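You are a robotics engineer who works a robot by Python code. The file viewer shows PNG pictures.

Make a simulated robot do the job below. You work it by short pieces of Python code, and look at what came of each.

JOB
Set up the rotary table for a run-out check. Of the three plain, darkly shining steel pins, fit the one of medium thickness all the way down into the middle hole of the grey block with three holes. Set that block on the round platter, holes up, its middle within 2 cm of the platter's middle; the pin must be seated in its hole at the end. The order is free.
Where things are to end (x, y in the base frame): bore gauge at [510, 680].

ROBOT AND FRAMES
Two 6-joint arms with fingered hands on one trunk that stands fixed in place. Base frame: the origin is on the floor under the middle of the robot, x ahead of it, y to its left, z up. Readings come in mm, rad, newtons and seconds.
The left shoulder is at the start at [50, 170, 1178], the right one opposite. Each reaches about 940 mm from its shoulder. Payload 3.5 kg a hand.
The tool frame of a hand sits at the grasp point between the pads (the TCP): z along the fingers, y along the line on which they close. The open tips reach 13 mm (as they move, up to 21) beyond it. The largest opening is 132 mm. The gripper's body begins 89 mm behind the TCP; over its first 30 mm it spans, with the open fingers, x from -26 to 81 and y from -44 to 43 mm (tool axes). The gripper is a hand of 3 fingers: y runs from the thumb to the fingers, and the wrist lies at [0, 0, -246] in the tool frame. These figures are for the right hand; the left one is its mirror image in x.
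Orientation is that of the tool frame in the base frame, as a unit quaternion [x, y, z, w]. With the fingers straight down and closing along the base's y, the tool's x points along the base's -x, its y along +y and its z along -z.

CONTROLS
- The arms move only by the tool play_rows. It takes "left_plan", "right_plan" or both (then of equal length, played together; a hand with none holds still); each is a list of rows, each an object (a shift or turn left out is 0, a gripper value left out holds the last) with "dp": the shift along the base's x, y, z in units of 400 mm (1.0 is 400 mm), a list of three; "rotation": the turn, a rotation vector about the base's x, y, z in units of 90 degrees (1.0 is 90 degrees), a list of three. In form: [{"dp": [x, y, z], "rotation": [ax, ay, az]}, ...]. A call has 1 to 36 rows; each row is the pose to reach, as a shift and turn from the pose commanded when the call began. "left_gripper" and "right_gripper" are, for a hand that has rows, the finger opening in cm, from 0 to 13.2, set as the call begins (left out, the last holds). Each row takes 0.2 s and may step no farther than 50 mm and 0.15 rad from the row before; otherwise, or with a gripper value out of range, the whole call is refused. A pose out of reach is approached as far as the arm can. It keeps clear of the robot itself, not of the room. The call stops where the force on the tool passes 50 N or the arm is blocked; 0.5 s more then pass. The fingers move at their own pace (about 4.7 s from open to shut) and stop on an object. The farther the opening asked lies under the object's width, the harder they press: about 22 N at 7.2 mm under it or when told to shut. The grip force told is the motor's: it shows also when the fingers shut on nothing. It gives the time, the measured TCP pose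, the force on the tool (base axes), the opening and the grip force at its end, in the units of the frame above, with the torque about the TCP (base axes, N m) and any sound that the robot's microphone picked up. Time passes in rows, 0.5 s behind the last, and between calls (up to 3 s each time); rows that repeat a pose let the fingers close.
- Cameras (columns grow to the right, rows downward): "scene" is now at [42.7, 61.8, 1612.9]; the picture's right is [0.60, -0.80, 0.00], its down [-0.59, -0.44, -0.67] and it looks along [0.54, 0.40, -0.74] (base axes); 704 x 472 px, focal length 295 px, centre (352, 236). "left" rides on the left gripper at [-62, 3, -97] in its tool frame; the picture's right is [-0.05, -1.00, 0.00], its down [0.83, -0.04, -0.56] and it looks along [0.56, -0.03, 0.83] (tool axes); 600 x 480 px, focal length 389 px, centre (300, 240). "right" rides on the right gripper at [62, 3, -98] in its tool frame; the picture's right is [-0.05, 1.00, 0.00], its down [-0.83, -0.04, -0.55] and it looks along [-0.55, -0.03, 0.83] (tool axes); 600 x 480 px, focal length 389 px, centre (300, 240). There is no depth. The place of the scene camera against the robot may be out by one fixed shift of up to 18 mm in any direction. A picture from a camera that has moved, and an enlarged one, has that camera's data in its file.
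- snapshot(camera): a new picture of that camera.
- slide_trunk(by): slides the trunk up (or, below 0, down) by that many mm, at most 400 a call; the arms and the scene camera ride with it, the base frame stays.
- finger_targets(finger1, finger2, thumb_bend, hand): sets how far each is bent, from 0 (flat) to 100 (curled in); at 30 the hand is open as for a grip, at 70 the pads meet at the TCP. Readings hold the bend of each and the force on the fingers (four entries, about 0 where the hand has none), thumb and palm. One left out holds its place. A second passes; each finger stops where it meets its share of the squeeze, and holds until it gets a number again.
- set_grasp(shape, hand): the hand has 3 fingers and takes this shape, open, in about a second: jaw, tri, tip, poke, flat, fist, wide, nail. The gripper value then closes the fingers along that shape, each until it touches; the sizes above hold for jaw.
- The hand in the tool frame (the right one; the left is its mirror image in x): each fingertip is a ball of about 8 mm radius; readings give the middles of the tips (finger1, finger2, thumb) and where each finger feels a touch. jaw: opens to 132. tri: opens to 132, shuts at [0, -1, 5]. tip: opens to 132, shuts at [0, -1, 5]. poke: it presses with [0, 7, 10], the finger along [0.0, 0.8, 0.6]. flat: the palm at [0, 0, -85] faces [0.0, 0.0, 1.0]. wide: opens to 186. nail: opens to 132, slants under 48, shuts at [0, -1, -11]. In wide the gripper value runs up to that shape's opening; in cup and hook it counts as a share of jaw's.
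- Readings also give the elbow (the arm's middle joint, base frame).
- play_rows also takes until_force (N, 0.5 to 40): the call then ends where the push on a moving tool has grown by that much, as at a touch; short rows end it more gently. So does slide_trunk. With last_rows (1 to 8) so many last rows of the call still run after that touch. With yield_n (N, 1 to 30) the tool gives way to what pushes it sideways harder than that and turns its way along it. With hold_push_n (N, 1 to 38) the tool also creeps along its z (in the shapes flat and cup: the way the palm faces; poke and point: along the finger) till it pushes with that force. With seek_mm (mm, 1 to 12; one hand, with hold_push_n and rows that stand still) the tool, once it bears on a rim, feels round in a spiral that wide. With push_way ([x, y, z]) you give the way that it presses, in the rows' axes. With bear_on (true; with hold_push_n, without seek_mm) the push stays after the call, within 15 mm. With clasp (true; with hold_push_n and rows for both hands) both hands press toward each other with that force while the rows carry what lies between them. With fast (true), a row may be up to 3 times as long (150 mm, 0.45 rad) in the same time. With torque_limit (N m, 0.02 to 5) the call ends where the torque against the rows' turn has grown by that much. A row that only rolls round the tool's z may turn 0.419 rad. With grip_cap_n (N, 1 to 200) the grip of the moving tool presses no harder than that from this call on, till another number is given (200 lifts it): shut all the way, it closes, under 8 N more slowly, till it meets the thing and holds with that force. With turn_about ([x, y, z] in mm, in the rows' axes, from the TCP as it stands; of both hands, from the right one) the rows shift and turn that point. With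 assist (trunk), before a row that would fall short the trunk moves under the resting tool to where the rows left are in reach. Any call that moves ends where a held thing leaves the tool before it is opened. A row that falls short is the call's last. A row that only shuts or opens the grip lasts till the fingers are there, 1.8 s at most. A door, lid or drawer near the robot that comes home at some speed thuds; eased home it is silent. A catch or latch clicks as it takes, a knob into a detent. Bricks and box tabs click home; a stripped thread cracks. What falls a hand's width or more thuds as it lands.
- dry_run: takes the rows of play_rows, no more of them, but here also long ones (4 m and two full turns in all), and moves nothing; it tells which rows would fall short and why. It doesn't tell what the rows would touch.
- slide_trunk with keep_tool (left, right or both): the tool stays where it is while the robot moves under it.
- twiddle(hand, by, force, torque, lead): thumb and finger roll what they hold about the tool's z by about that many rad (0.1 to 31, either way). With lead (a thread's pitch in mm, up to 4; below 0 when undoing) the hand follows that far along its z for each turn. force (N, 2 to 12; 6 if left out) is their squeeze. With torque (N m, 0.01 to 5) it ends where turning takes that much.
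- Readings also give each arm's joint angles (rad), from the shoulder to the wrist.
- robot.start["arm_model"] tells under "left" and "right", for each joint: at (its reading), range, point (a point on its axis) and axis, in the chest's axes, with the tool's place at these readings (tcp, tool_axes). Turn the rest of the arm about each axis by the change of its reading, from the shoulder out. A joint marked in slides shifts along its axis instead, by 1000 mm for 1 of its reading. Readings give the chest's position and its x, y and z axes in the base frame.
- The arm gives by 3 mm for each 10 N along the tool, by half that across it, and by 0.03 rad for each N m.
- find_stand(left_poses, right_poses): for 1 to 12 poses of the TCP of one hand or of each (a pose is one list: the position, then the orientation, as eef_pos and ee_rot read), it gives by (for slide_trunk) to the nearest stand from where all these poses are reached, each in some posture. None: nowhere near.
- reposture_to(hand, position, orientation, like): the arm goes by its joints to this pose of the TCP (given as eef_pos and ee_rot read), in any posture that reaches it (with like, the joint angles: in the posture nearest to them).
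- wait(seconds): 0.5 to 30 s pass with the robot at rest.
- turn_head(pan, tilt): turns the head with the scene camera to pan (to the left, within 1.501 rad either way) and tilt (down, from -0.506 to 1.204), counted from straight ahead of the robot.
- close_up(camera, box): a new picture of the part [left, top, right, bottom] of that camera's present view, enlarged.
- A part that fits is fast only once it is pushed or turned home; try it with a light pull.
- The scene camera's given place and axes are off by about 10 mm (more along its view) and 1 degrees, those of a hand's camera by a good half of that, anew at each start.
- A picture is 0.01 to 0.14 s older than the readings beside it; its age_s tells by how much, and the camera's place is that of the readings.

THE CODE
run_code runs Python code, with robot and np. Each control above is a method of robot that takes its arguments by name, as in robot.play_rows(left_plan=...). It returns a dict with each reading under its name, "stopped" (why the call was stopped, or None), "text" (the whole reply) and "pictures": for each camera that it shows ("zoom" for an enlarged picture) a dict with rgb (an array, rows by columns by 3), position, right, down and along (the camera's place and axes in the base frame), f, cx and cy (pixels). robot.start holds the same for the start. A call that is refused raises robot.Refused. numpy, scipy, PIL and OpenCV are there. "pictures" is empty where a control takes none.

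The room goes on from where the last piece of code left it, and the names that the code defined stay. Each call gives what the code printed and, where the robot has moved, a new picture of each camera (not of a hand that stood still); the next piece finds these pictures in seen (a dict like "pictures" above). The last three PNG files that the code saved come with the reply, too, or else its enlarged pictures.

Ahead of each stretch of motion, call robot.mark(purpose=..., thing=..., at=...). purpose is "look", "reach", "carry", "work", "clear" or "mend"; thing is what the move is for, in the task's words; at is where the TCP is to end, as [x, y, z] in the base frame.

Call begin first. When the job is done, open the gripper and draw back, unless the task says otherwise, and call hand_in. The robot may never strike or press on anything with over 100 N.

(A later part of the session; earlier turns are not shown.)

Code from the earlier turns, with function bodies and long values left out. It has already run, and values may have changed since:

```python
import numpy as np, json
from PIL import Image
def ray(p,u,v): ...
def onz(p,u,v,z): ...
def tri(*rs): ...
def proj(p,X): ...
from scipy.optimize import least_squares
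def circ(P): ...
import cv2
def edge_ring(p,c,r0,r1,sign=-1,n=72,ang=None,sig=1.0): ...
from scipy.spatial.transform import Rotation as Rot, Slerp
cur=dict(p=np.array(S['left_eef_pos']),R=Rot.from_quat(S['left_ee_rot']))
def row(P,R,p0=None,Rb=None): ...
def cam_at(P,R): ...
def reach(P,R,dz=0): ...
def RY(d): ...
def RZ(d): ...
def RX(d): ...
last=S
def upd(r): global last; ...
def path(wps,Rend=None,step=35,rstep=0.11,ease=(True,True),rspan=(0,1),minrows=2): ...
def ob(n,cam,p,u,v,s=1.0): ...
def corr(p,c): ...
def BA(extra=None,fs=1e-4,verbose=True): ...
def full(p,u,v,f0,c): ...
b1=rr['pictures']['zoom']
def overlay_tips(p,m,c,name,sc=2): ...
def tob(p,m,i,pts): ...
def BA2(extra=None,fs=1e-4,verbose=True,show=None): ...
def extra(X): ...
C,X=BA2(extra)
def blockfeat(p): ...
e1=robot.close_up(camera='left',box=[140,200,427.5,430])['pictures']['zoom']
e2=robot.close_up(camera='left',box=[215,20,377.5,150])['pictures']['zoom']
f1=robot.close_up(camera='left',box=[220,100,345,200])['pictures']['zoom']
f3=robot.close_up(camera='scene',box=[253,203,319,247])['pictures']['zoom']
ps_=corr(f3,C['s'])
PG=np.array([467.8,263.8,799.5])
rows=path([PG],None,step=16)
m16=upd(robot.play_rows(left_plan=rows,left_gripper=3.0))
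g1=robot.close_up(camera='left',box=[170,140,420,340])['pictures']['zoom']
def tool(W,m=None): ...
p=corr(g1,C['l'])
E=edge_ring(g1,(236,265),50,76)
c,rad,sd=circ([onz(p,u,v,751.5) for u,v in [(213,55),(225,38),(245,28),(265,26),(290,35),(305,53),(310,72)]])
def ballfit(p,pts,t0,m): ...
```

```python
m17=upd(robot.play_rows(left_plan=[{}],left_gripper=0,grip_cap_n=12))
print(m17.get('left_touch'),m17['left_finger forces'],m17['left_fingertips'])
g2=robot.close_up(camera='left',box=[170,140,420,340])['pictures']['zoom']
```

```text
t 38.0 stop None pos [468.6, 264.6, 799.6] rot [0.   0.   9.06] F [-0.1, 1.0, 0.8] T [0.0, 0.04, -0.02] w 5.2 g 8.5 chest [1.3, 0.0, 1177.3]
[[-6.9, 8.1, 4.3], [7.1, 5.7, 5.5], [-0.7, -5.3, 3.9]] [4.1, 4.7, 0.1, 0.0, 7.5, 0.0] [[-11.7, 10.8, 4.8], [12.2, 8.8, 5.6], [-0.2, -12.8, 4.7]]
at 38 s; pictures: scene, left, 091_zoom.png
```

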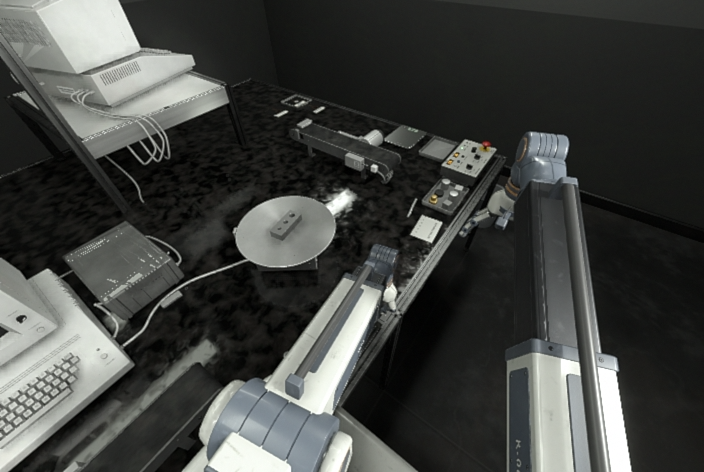

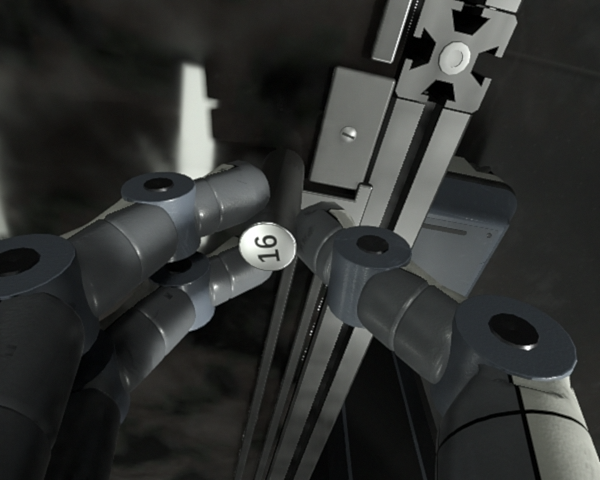

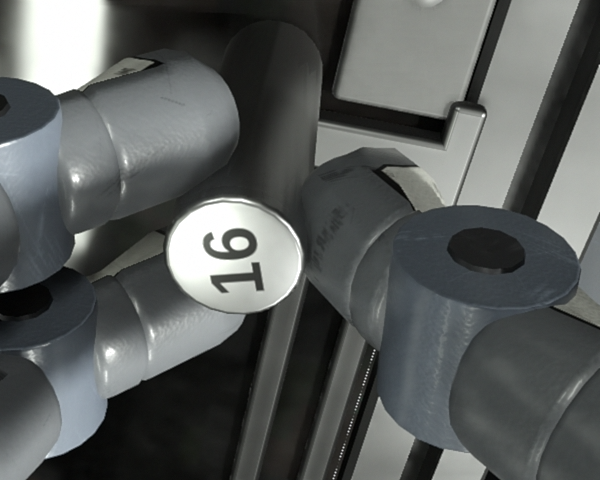

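```python
robot.mark(purpose='carry',thing='steel pin of medium thickness',at=[511,679,970])
rows=path([cur['p']+[1,1,30]],None,step=14,ease=(True,False))
m18=upd(robot.play_rows(left_plan=rows))
print(m18.get('left_touch'),m18['left_finger forces'],m18['left_fingertips'])
g3=robot.close_up(camera='left',box=[190,140,365,280])['pictures']['zoom']
g4=robot.close_up(camera='scene',box=[355,275,415,315])['pictures']['zoom']
```

```text
t 39.3 stop None pos [469.6, 264.7, 828.3] rot [0.   0.   9.06] F [0.1, 0.4, -0.9] T [0.01, 0.0, -0.03] w 5.4 g 12.2 chest [1.4, 0.0, 1177.3]
[[-6.3, 8.0, 5.0], [6.4, 7.8, 5.5], [-0.2, -4.4, 4.1]] [6.4, 6.5, 0.0, 0.0, 10.2, 0.0] [[-11.7, 10.8, 4.8], [12.0, 9.0, 5.2], [-0.1, -11.3, 3.5]]
at 39 s; pictures: scene, left, 094_zoom.png, 095_zoom.png
```

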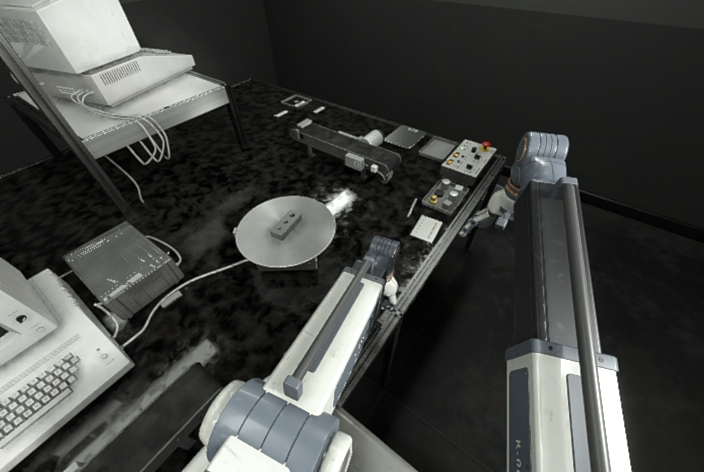

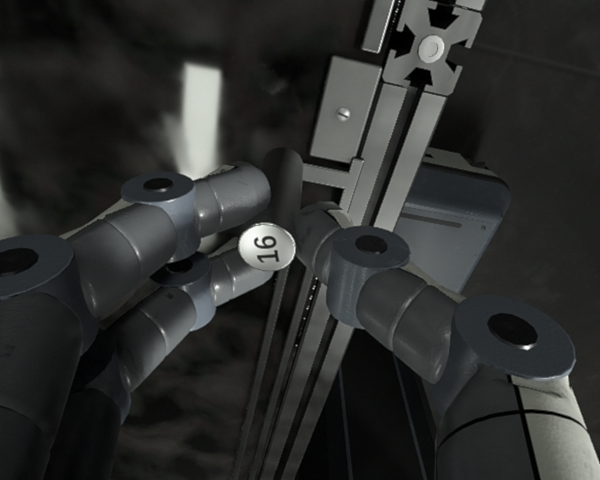

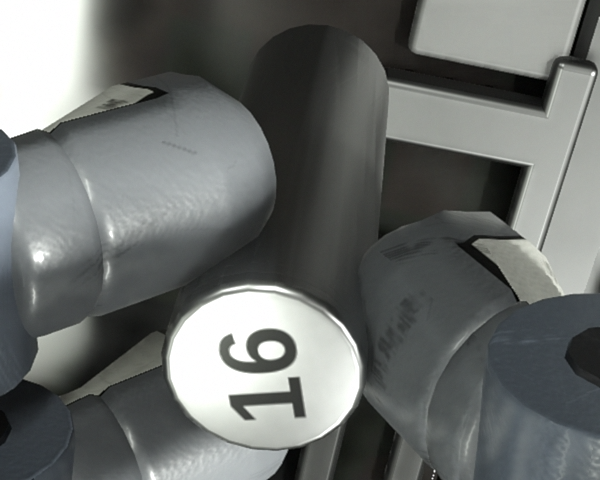

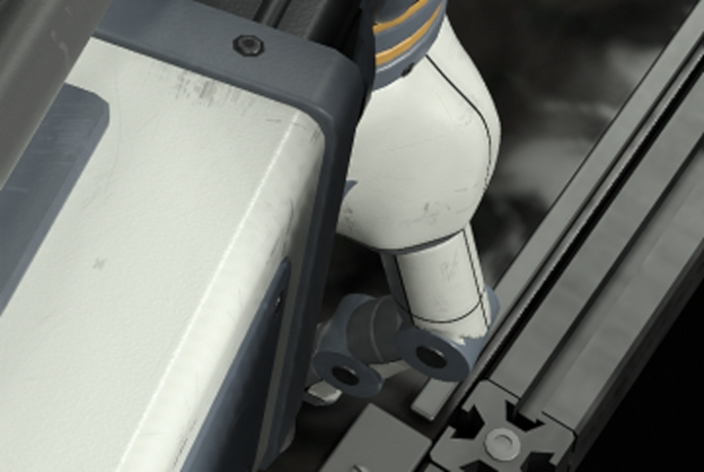

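```python
def ringfit(p,pts,ztool,m,rad=None):
    P=np.array(m['left_eef_pos']);R=Rot.from_quat(m['left_ee_rot']);Q=[]
    for u,v in pts:
        o,d=ray(p,u,v);o=R.inv().apply(o-P);d=R.inv().apply(d);Q.append(o+d*(ztool-o[2])/d[2])
    Q=np.array(Q);c,r_,sd=circ(Q)
    if rad: 
        c=least_squares(lambda x:np.linalg.norm(Q[:,:2]-x,axis=1)-rad,c).x
    return np.r_[c,ztool],r_,sd
p=corr(g3,C['l'])
top=ringfit(p,[(166,360),(181,318),(220,291),(263,284),(310,295),(347,326),(363,373),(350,415),(315,442),(270,450),(220,438),(182,406)],-6.6,m18)
bot=ringfit(p,[(250,70),(262,48),(283,31),(315,25),(345,29),(372,48),(386,75)],47.9,m18,8.0)
p1=corr(g1,C['l'])
top0=ringfit(p1,[(166,260),(176,232),(203,213),(235,208),(268,216),(294,238),(305,268),(296,298),(272,317),(240,323),(205,315),(177,292)],-6.6,m16)
bot0=ringfit(p1,[(213,55),(225,38),(245,28),(265,26),(290,35),(305,53),(310,72)],47.9,m16,8.0)
print(top,bot,top0,bot0,sep='\n')
ax=(bot[0]-top[0])-(bot0[0]-top0[0])*[1,1,0];ax/=np.linalg.norm(ax);print(np.degrees(ax[:2]))
```

```text
(array([-0.14,  4.1 , -6.6 ]), np.float64(7.913236497135134), np.float64(0.11444063141104521))
(array([-0.71,  1.98, 47.9 ]), np.float64(7.992316975860286), np.float64(0.06464767258680346))
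(array([ 0.31,  2.61, -6.6 ]), np.float64(7.862511199661351), np.float64(0.10736742379755511))
(array([ 0.5,  2.3, 47.9]), np.float64(8.04983917701153), np.float64(0.0502213640962279))
[-0.8  -1.89]
at 39 s; pictures: none, as the robot has not moved
```

```python
aw=cur['R'].apply(ax);v=np.cross(aw,[0,0,-1.])
Ri=Rot.from_rotvec(v/np.linalg.norm(v)*np.arcsin(np.linalg.norm(v)))*cur['R']
H=np.array([511.2,680.7,907.5])
PB=bot[0]
T=H+[0,0,13]-Ri.apply(PB);print(T,reach(T,Ri),reach(T-[0,0,40],Ri))
robot.mark(purpose='carry',thing='steel pin of medium thickness',at=T.round(1).tolist())
rows=path([[474,292,895],[484,400,968],[499,560,990],T],Ri,step=38)
print(len(rows),robot.dry_run(left_plan=rows)['text'])
m19=upd(robot.play_rows(left_plan=rows))
print(m19.get('left_touch'),m19['left_finger forces'],m19['left_fingertips'])
h1=robot.close_up(camera='left',box=[190,140,365,280])['pictures']['zoom']
h2=robot.close_up(camera='left',box=[235,110,335,190])['pictures']['zoom']
```

```text
[511.72 677.17 968.31] 683.9199318009015 682.927549645083
16 every row is in reach
left fingertips at the last pose, as now bent (base frame): [[521.0, 690.0, 965.0], [498.0, 684.0, 965.0], [513.0, 666.0, 965.0]]
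t 43.6 stop None pos [510.7, 676.8, 968.7] rot [1.61 1.15 9.06] F [0.1, 0.1, -0.9] T [-0.01, 0.02, 0.01] w 5.3 g 12.6 chest [2.2, 0.4, 1177.8]
[[-7.2, 7.9, 4.4], [6.1, 7.0, 5.9], [0.7, -5.9, 4.3]] [7.5, 7.0, 0.0, 0.0, 10.1, 0.0] [[-11.7, 10.8, 4.8], [12.0, 9.0, 5.2], [-0.1, -11.3, 3.5]]
at 44 s; pictures: scene, left, 099_zoom.png, 100_zoom.png
```

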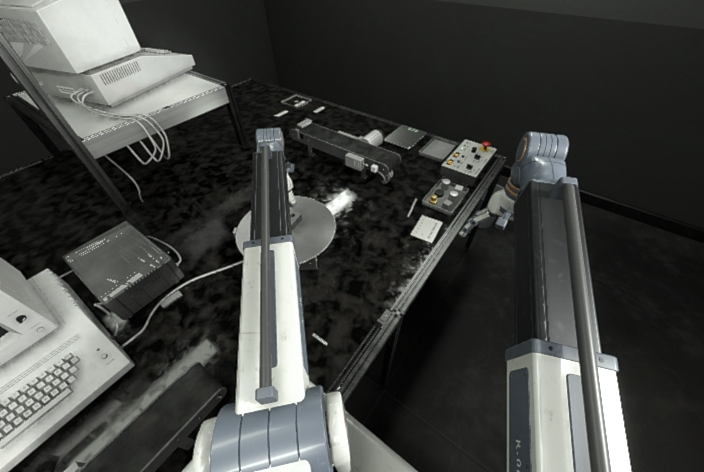

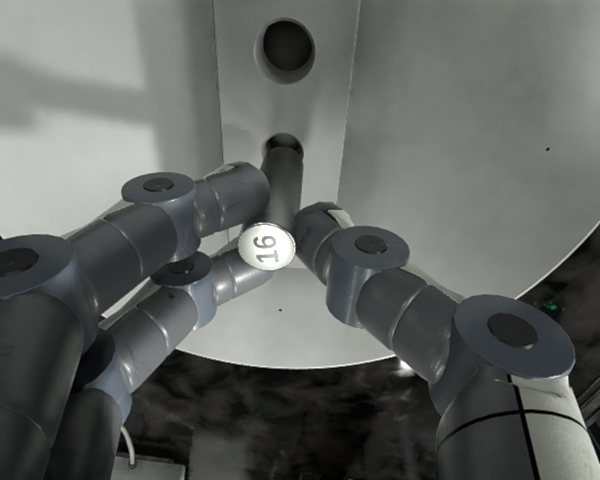

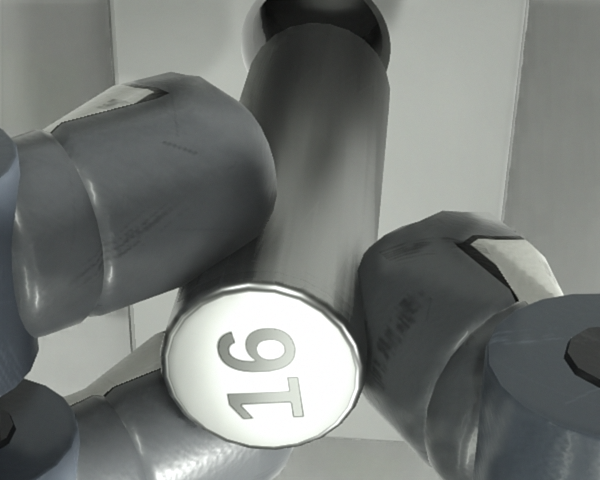

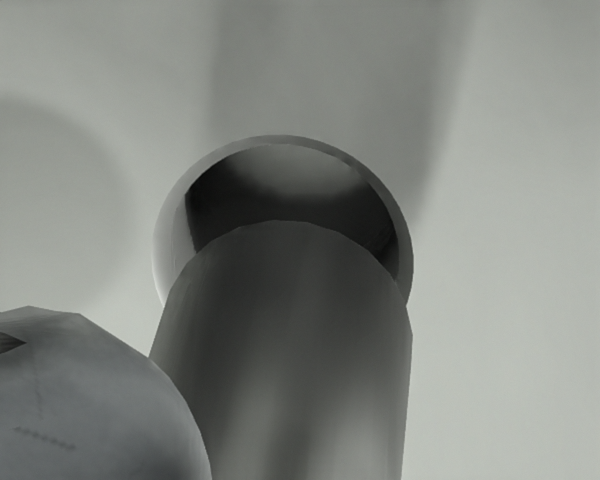

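```python
p=corr(h2,C['l'])
hp=[(153,255),(160,215),(185,178),(225,148),(280,135),(335,147),(380,178),(405,220),(413,262),(409,295),(160,295)]
for z in (905,907.5,910): print(z,circ([onz(p,u,v,z) for u,v in hp]))
b=ringfit(p,[(172,290),(190,260),(222,236),(250,224),(283,220),(315,224),(345,236),(372,255),(395,280),(408,310)],47.9,m19,8.0);print(b)
W=cur['p']+cur['R'].apply(b[0]);print('pin end',W)
p_=corr(h1,C['l'])
t=ringfit(p_,[(163,360),(179,316),(218,289),(262,282),(309,293),(346,324),(362,373),(349,413),(314,440),(269,448),(219,436),(180,405)],-6.6,m19);print(t,cur['p']+cur['R'].apply(t[0]))
# block top height from hole spacing / width
q=corr(seen['left'],C['l'])
for z in (905,907.5,910):
    a=onz(p_,108,0,z);b2_=onz(p_,134,345,z);c=onz(p_,528,0,z);d=(b2_-a)/np.linalg.norm(b2_-a)
    q13=corr(e1,C['l']);a3_=onz(q13,103,0,z);b3_=onz(q13,132,463,z);c3=onz(q13,465,474,z);d3=(b3_-a3_)/np.linalg.norm(b3_-a3_)
    print(z,'width now',np.linalg.norm(np.cross(c-a,d)),'width m13',np.linalg.norm(np.cross(c3-a3_,d3)),'h20',onz(q,284.5,50.5,z),'m13 hole',circ([onz(q13,u,v,z) for u,v in [(238,97),(260,48),(313,30),(368,52),(388,98),(366,146),(312,165),(258,144)]]))
```

```text
905 (array([510.12, 680.78]), np.float64(9.098679380523144), np.float64(0.06175037572693638))
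907.5 (array([511.16, 680.79]), np.float64(8.951662277613291), np.float64(0.060752608802621545))
910 (array([512.19, 680.81]), np.float64(8.804645174756367), np.float64(0.05975484187827496))
(array([-2.14,  1.33, 47.9 ]), np.float64(8.007225860310482), np.float64(0.03794303101641074))
pin end [511.55 679.71 920.83]
(array([-2.05,  3.49, -6.6 ]), np.float64(7.809667680199174), np.float64(0.09381983270200589)) [512.33 680.39 975.36]
905 width now 50.34016817382059 width m13 50.89296548302866 h20 [549.09 687.1  905.  ] m13 hole (array([510.13, 680.45]), np.float64(9.272786595819552), np.float64(0.08514513062319552))
907.5 width now 49.5267681875581 width m13 49.52745630840032 h20 [549.5  687.01 907.5 ] m13 hole (array([511.18, 680.62]), np.float64(9.023988455414703), np.float64(0.08286060159373689))
910 width now 48.71336820129586 width m13 48.161947133772124 h20 [549.9  686.92 910.  ] m13 hole (array([512.23, 680.78]), np.float64(8.77519031504014), np.float64(0.08057607256430953))
at 44 s; pictures: none, as the robot has not moved
```

```python
robot.mark(purpose='work',thing='steel pin of medium thickness',at=[510,677.7,930])
d=np.array([-0.4-0.46,1.1-0.25,-10.5]);rv=np.array([0.3,-0.55,0])/90
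rows=[{'dp':(np.array([d[0]*a,d[1]*a,d[2]*b])/400).tolist(),'rotation':(rv*a).tolist()} for a,b in ((0.6,0.35),(1,0.75),(1,1))]
m20=upd(robot.play_rows(left_plan=rows))
h3=robot.close_up(camera='left',box=[235,125,335,205])['pictures']['zoom']
```

```text
t 44.6 stop None pos [510.1, 677.6, 957.8] rot [1.84 0.69 8.95] F [-0.5, 1.0, -0.9] T [-0.03, -0.02, 0.01] w 5.3 g 11.9 chest [2.2, 0.5, 1177.8]
at 45 s; pictures: scene, left, 103_zoom.png
```

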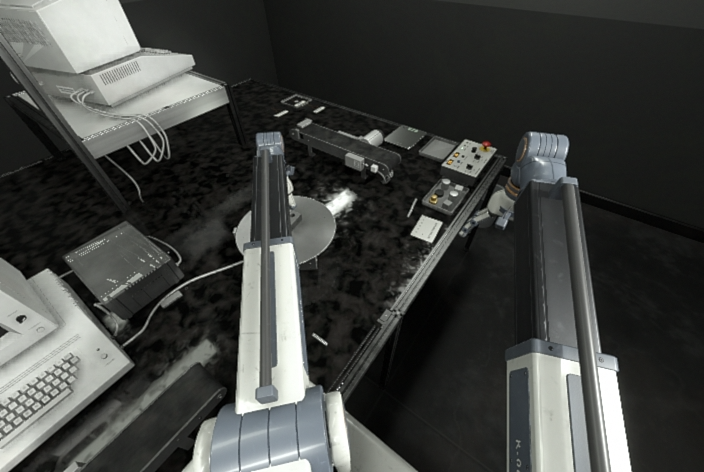

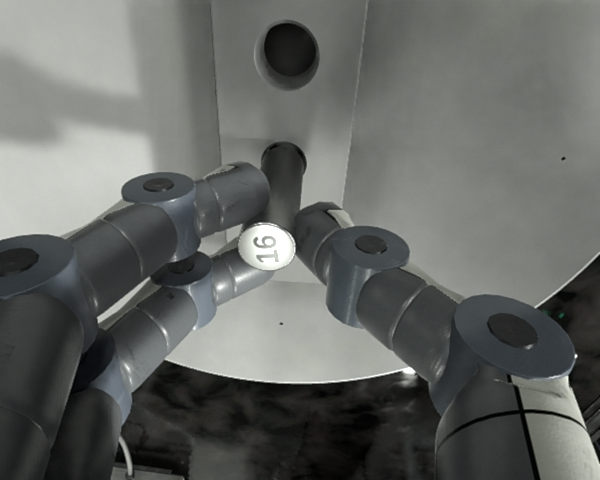

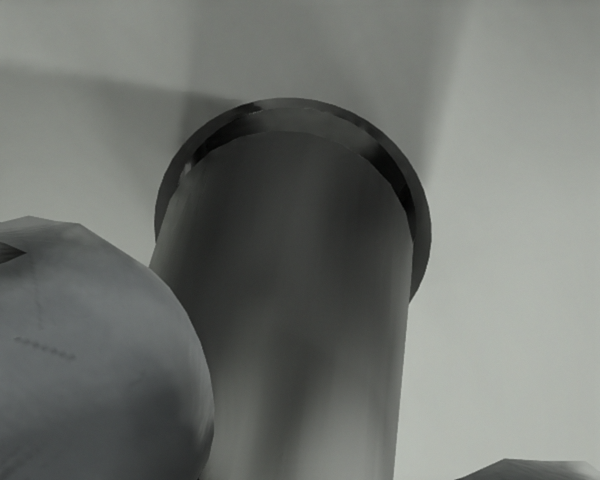

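```python
p=corr(h3,C['l'])
hc=circ([onz(p,u,v,907.5) for u,v in [(154,222),(162,180),(188,140),(230,110),(288,97),(345,109),(395,143),(422,187),(432,237),(426,272),(412,298)]]);print(hc)
b=ringfit(p,[(172,200),(190,170),(222,146),(250,134),(283,130),(315,134),(345,146),(372,165),(395,190),(408,220)],47.9,m20,8.0)
W=cur['p']+cur['R'].apply(b[0]);print(W);e=hc[0]-W[:2];print(e)
assert np.linalg.norm(e)<1
zs=[-1.5,-3,-5,-7.5,-10.5,-14,-17.5,-21,-23.5,-25.5,-27,-28.5,-30,-31.5,-33]
rows=[{'dp':[e[0]/400,e[1]/400,z/400]} for z in zs]
m21=upd(robot.play_rows(left_plan=rows,until_force=5))
print(m21.get('left_touch'),m21['left_finger forces'],m21['left_fingertips'])
print([l for l in m21['text'].split('\n') if 'sound' in l or 'click' in l])
h4=robot.close_up(camera='left',box=[190,140,365,280])['pictures']['zoom']
```

```text
(array([511.68, 679.93]), np.float64(9.013637384870986), np.float64(0.03264954402354038))
[511.41 680.09 909.93]
[ 0.27 -0.17]
t 47.4 stop stopped in row 12 (left hand): the force on the tool changed by as much as was asked; the commanded pose now lies on the row's line, as far along as the tool got pos [510.2, 677.7, 934.6] rot [1.84 0.69 8.95] F [-0.4, 0.3, 0.7] T [0.01, 0.01, -0.02] w 5.4 g 12.6 chest [2.1, 0.3, 1177.8]
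[[-6.5, 8.6, 4.8], [6.2, 6.9, 5.1], [0.1, -5.1, 3.5]] [7.6, 7.7, 0.0, 0.1, 10.6, 0.0] [[-11.7, 10.8, 4.8], [12.0, 9.0, 5.2], [-0.1, -11.3, 3.5]]
[]
at 47 s; pictures: scene, left, 106_zoom.png
```

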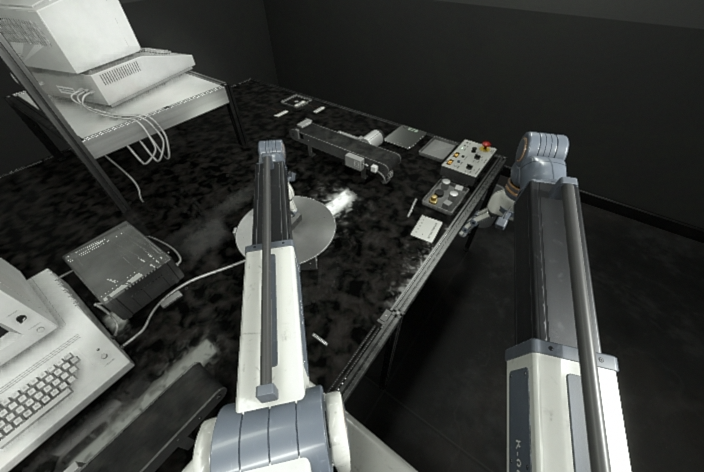

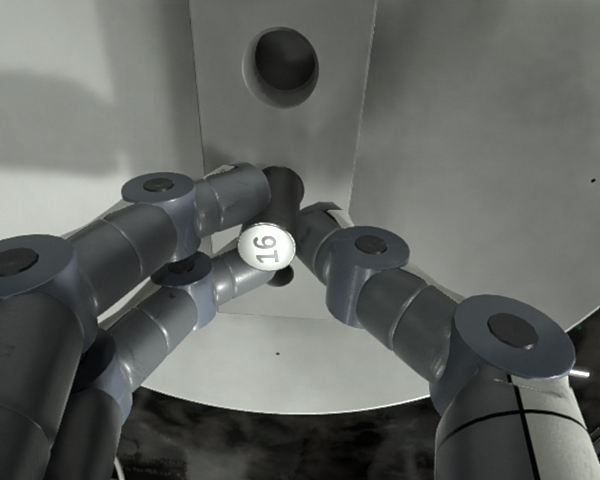

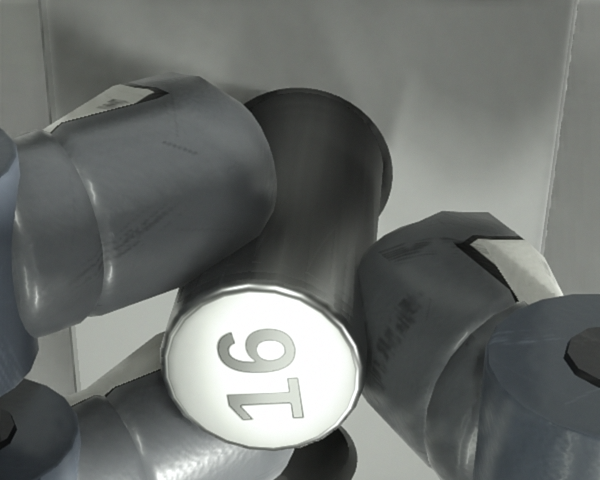

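```python
h5=robot.close_up(camera='left',box=[220,18,345,118])['pictures']['zoom']
q=corr(e2,C['l'])
tp=[(111,233),(160,92),(300,34),(437,97),(488,237),(432,380),(298,438),(163,375)]
bt=[(160,238),(200,132),(300,89),(400,133),(440,240),(399,346),(300,389),(201,345)]
print('top',circ([onz(q,u,v,907.5) for u,v in tp]))
for dz in (18,20,21,22,24,26,28): print(dz,circ([onz(q,u,v,907.5-dz) for u,v in bt]))
im=np.clip(h5['rgb'].astype(float)*2,0,255).astype(np.uint8);Image.fromarray(im).save('h5.png')
im=np.clip(e1['rgb'].astype(float)*2.6,0,255).astype(np.uint8);Image.fromarray(im).save('e1.png')
im=np.clip(b1['rgb'].astype(float)*1.8,0,255).astype(np.uint8);Image.fromarray(im).save('b1.png')
```

```text
top (array([548.77, 686.61]), np.float64(11.06704237523807), np.float64(0.07336763874617855))
18 (array([548.7 , 686.52]), np.float64(9.840667087630658), np.float64(0.028710850519935802))
20 (array([548.69, 686.52]), np.float64(10.02176843359607), np.float64(0.029239226658045514))
21 (array([548.68, 686.52]), np.float64(10.11231910653827), np.float64(0.029503414727103133))
22 (array([548.68, 686.52]), np.float64(10.202869779511472), np.float64(0.02976760279617553))
24 (array([548.66, 686.52]), np.float64(10.383971125469163), np.float64(0.030295978934254883))
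26 (array([548.65, 686.51]), np.float64(10.565072471362292), np.float64(0.03082435507235611))
28 (array([548.64, 686.51]), np.float64(10.746173817321413), np.float64(0.03135273121050251))
at 47 s; pictures: h5.png, e1.png, b1.png
```

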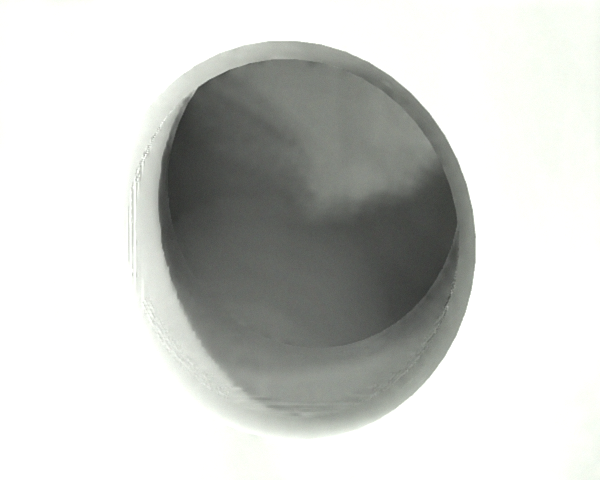

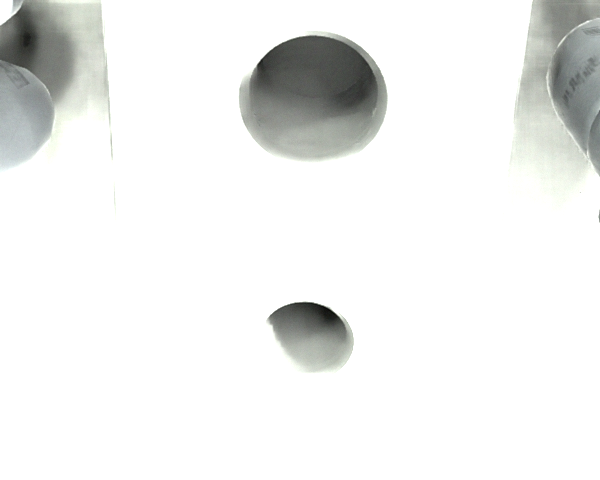

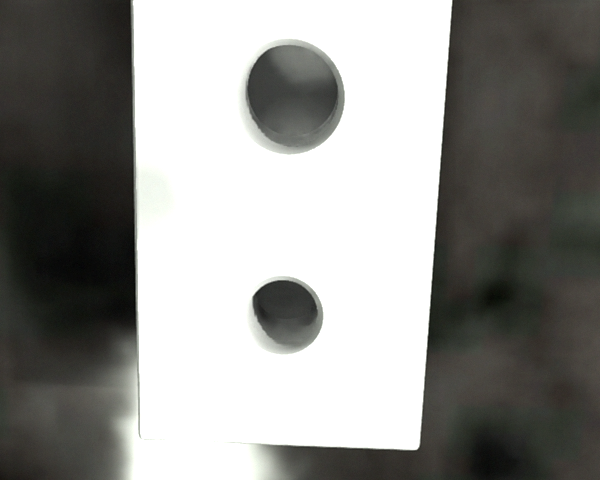

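```python
q=corr(h5,C['l'])
t_=circ([onz(q,u,v,907.5) for u,v in [(280,41),(350,52),(420,100),(463,170),(476,250),(450,345),(385,415),(300,437),(190,67)]]);print(t_)
for dz in (20,22,24,26,28):
    Q=np.array([onz(q,u,v,907.5-dz) for u,v in [(457,228),(440,275),(405,317),(365,339),(325,346)]]);print(dz,np.linalg.norm(Q[:,:2]-t_[0],axis=1))
robot.mark(purpose='work',thing='steel pin of medium thickness',at=[510.2,677.7,933])
m22=upd(robot.play_rows(left_plan=[{}]*5,hold_push_n=8,push_way=[0,0,-1]))
print(m22['text'])
h6=robot.close_up(camera='left',box=[190,140,365,280])['pictures']['zoom']
```

```text
(array([549.11, 686.25]), np.float64(10.977248645483156), np.float64(0.045234528910043266))
20 [10.07 10.18 10.23 10.18 10.1 ]
22 [10.15 10.37 10.54 10.58 10.55]
24 [10.25 10.58 10.87 10.98 11.01]
26 [10.35 10.79 11.2  11.39 11.47]
28 [10.47 11.02 11.53 11.81 11.93]
t 48.6 stop None pos [510.2, 677.7, 934.8] rot [1.95 0.46 9.06] F [-1.1, -0.6, 6.6] T [0.0, 0.0, 0.01] w 5.8 g 12.0 chest [0.5, 1.1, 1177.6]
time_s: 48.6
left_eef_pos: [510.2, 677.7, 934.8]
left_ee_rot: [-0.079, 0.997, 0.017, -0.004]
left_contact_force: [-1.1, -0.6, 6.6]
left_mean force: [-1.14, 0.27, 4.97]
left_ft_torque: [0.0, 0.0, 0.01]
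left_width: 5.8
left_grip_force: 12.0
left_shape: jaw
left_bend: [68.0, 70.0, 68.0]
left_finger forces: [8.6, 8.5, 0.1, 0.1, 11.7, 0.0]
left_fingertips: [[-11.7, 10.8, 4.8], [12.0, 7.8, 5.3], [0.6, -10.9, 3.4]]
left_touch: [[-7.5, 7.8, 4.7], [5.5, 6.7, 5.0], [-0.7, -4.9, 4.3]]
left_joint angles: [0.822, 1.578, 0.0, 0.26, -0.031, -1.559, 0.906]
left_elbow: [445.2, 594.0, 1183.2]
right_eef_pos: [640.9, 59.6, 1083.7]
right_ee_rot: [0.0, 1.0, -0.001, -0.001]
right_contact_force: [-0.4, 0.7, 0.1]
right_mean force: [-0.26, 0.03, 0.43]
right_ft_torque: [0.0, 0.0, -0.02]
right_width: 131.8
right_grip_force: 0.1
right_shape: jaw
right_bend: [30.0, 30.0, 30.0]
right_finger forces: [0.0, 0.0, 0.1, 0.0, 0.0, 0.0]
right_fingertips: [[12.2, 74.2, 4.9], [-12.3, 73.5, 4.8], [-0.3, -74.6, 3.9]]
right_joint angles: [-0.372, 1.81, 0.0, 0.232, 0.0, -1.812, -1.199]
right_elbow: [552.1, 23.3, 1309.4]
left joints allow a turn about the tool's z of: [3.84, -2.094]
trunk travel left (down, up): [-663.0, 47.0]
chest position: [0.5, 1.1, 1177.6]
chest axes: [[1.0, 0.0, -0.0005], [0.0, 1.0, -0.0004], [0.0005, 0.0004, 1.0]]
head pan, tilt: [0.639, 0.831]
at 49 s; pictures: scene, 110_zoom.png
```

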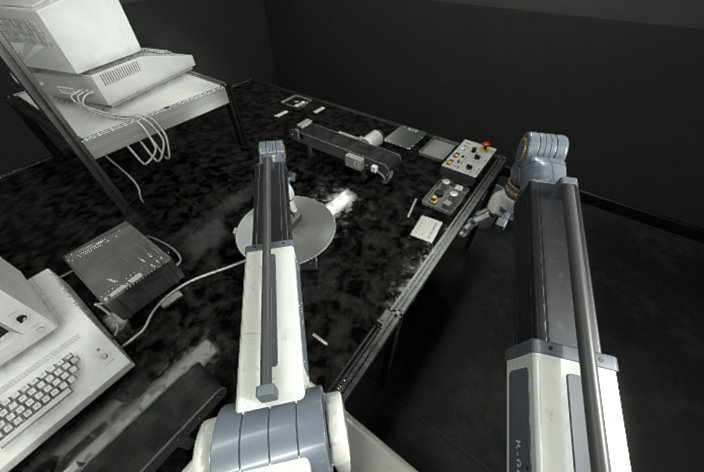

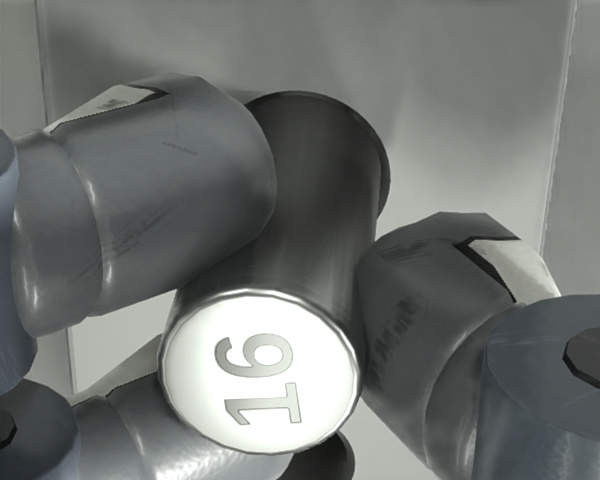

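```python
robot.mark(purpose='clear',thing='steel pin of medium thickness',at=[510,675,1000])
m23=upd(robot.play_rows(left_plan=[{'dp':[0,0,z/400]} for z in (1.0,1.5,1.5,2,8,20,36,52,63,68)],left_gripper=7.0))
k1=robot.close_up(camera='left',box=[190,60,390,220])['pictures']['zoom']
```

```text
t 51.1 stop None pos [509.6, 677.1, 1000.0] rot [1.83 0.57 9.06] F [-0.9, 0.0, 0.0] T [-0.03, 0.01, 0.0] w 69.5 g 0.1 chest [2.0, 0.5, 1177.4]
at 51 s; pictures: scene, left, 113_zoom.png
```

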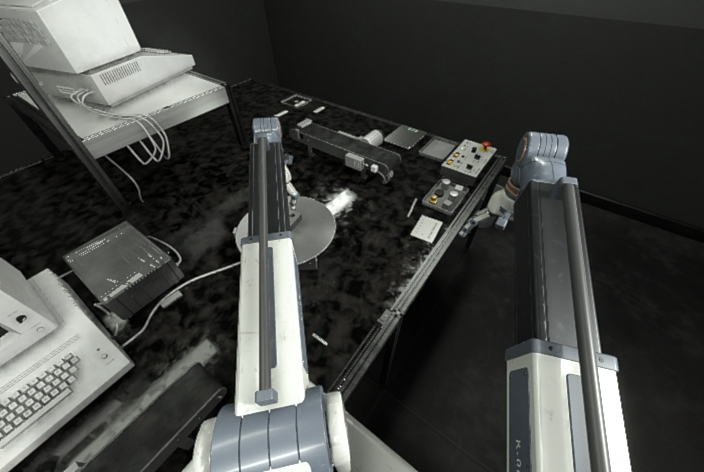

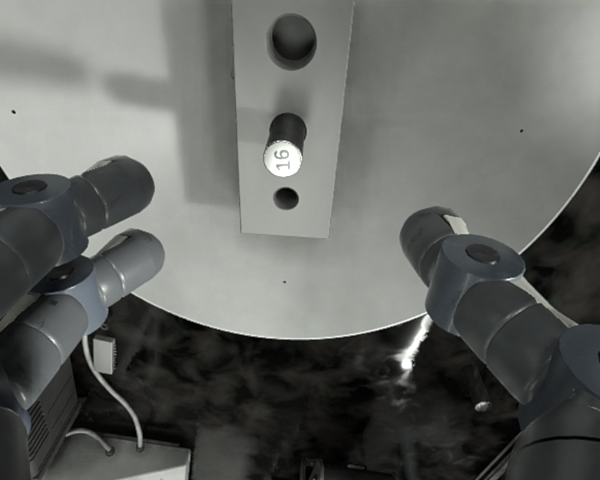

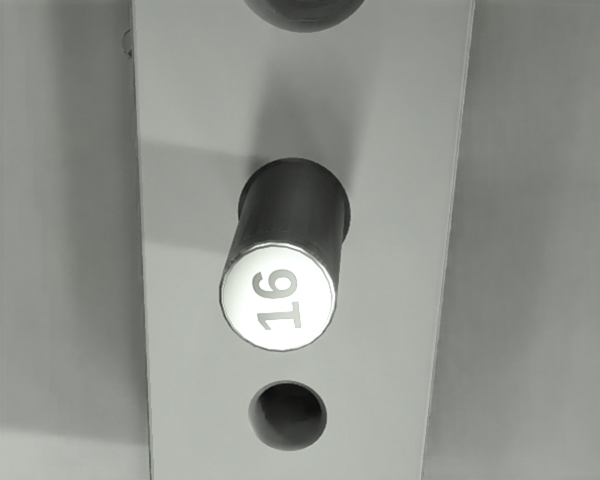

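```python
q=corr(k1,C['l']);Lk=corr(seen['left'],C['l'])
hc=circ([onz(q,u,v,907.5) for u,v in [(238,212),(252,176),(295,157),(336,176),(351,215),(345,238)]]);print('hole',hc)
for z in (939,941,943): print('pin top',z,circ([onz(q,u,v,z) for u,v in [(219,295),(237,257),(279,241),(321,259),(337,298),(319,337),(277,352),(235,334)]]))
print('platter rim',circ([onz(Lk,u,v,879.5) for u,v in [(140,299),(200,326),(285,339),(360,333),(420,315),(530,242),(570,198),(598,156)]]))
robot.mark(purpose='clear',thing='round platter',at=[500,440,1090])
rows=path([[508,640,1045],[500,440,1090]],None,step=42)
m24=upd(robot.play_rows(left_plan=rows))
k2=robot.close_up(camera='scene',box=[225,185,345,275])['pictures']['zoom']
k3=robot.close_up(camera='scene',box=[253,203,319,247])['pictures']['zoom']
```

```text
hole (array([511.91, 679.4 ]), np.float64(9.008763095106262), np.float64(0.04950241233117838))
pin top 939 (array([510.48, 679.49]), np.float64(8.139922414810048), np.float64(0.09620941053825362))
pin top 941 (array([511.31, 679.5 ]), np.float64(8.033085006909145), np.float64(0.09494665107746253))
pin top 943 (array([512.15, 679.51]), np.float64(7.926247598942845), np.float64(0.0936838916165664))
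platter rim (array([510.92, 684.25]), np.float64(176.80033383688502), np.float64(0.6036508112006183))
t 53.8 stop None pos [501.0, 442.7, 1089.6] rot [1.83 0.69 9.06] F [-0.6, -0.4, 0.1] T [-0.01, -0.01, 0.01] w 69.5 g 0.1 chest [1.9, 0.2, 1177.4]
at 54 s; pictures: scene, left, 116_zoom.png, 117_zoom.png
```

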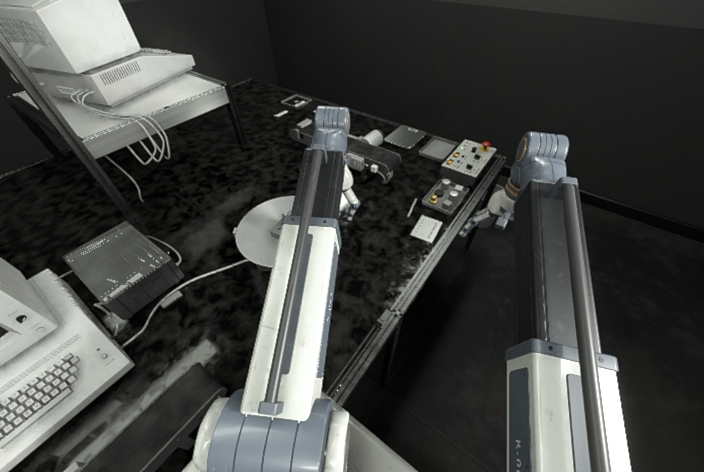

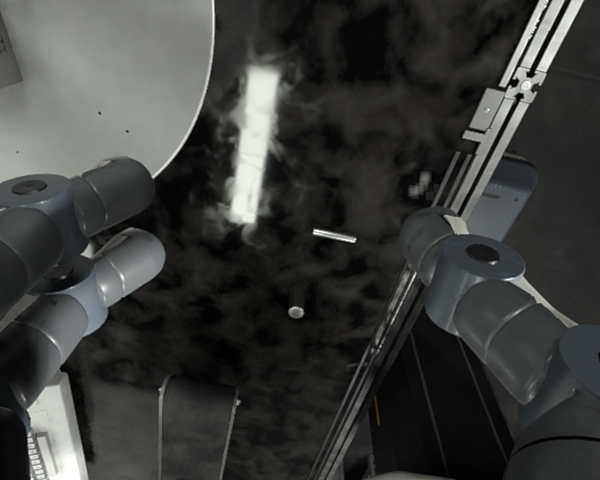

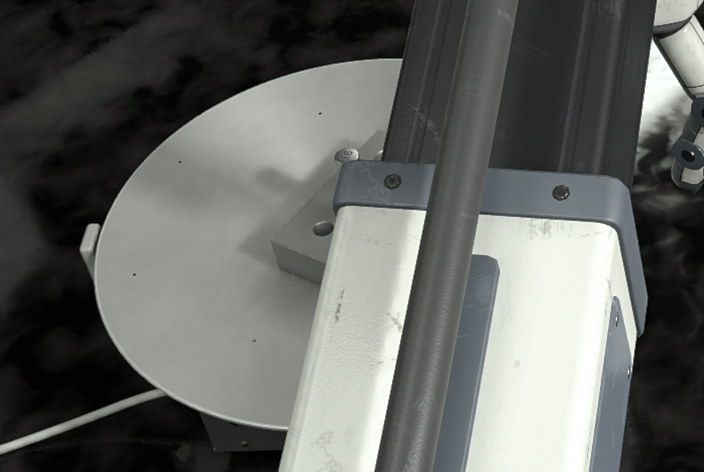

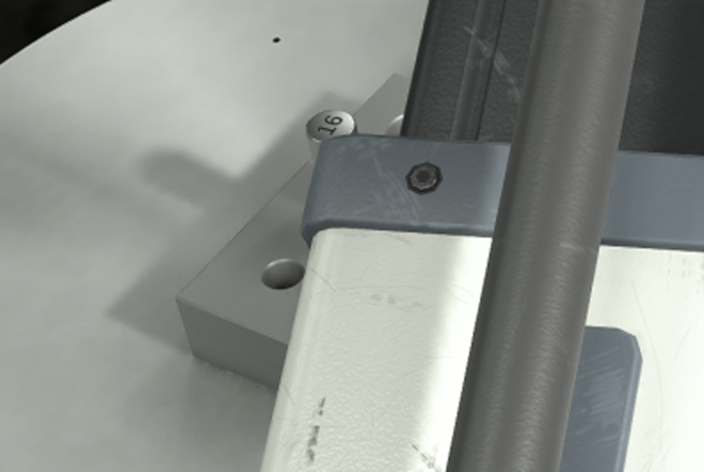

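Request:
hand_in()

```text
Handed in.
```

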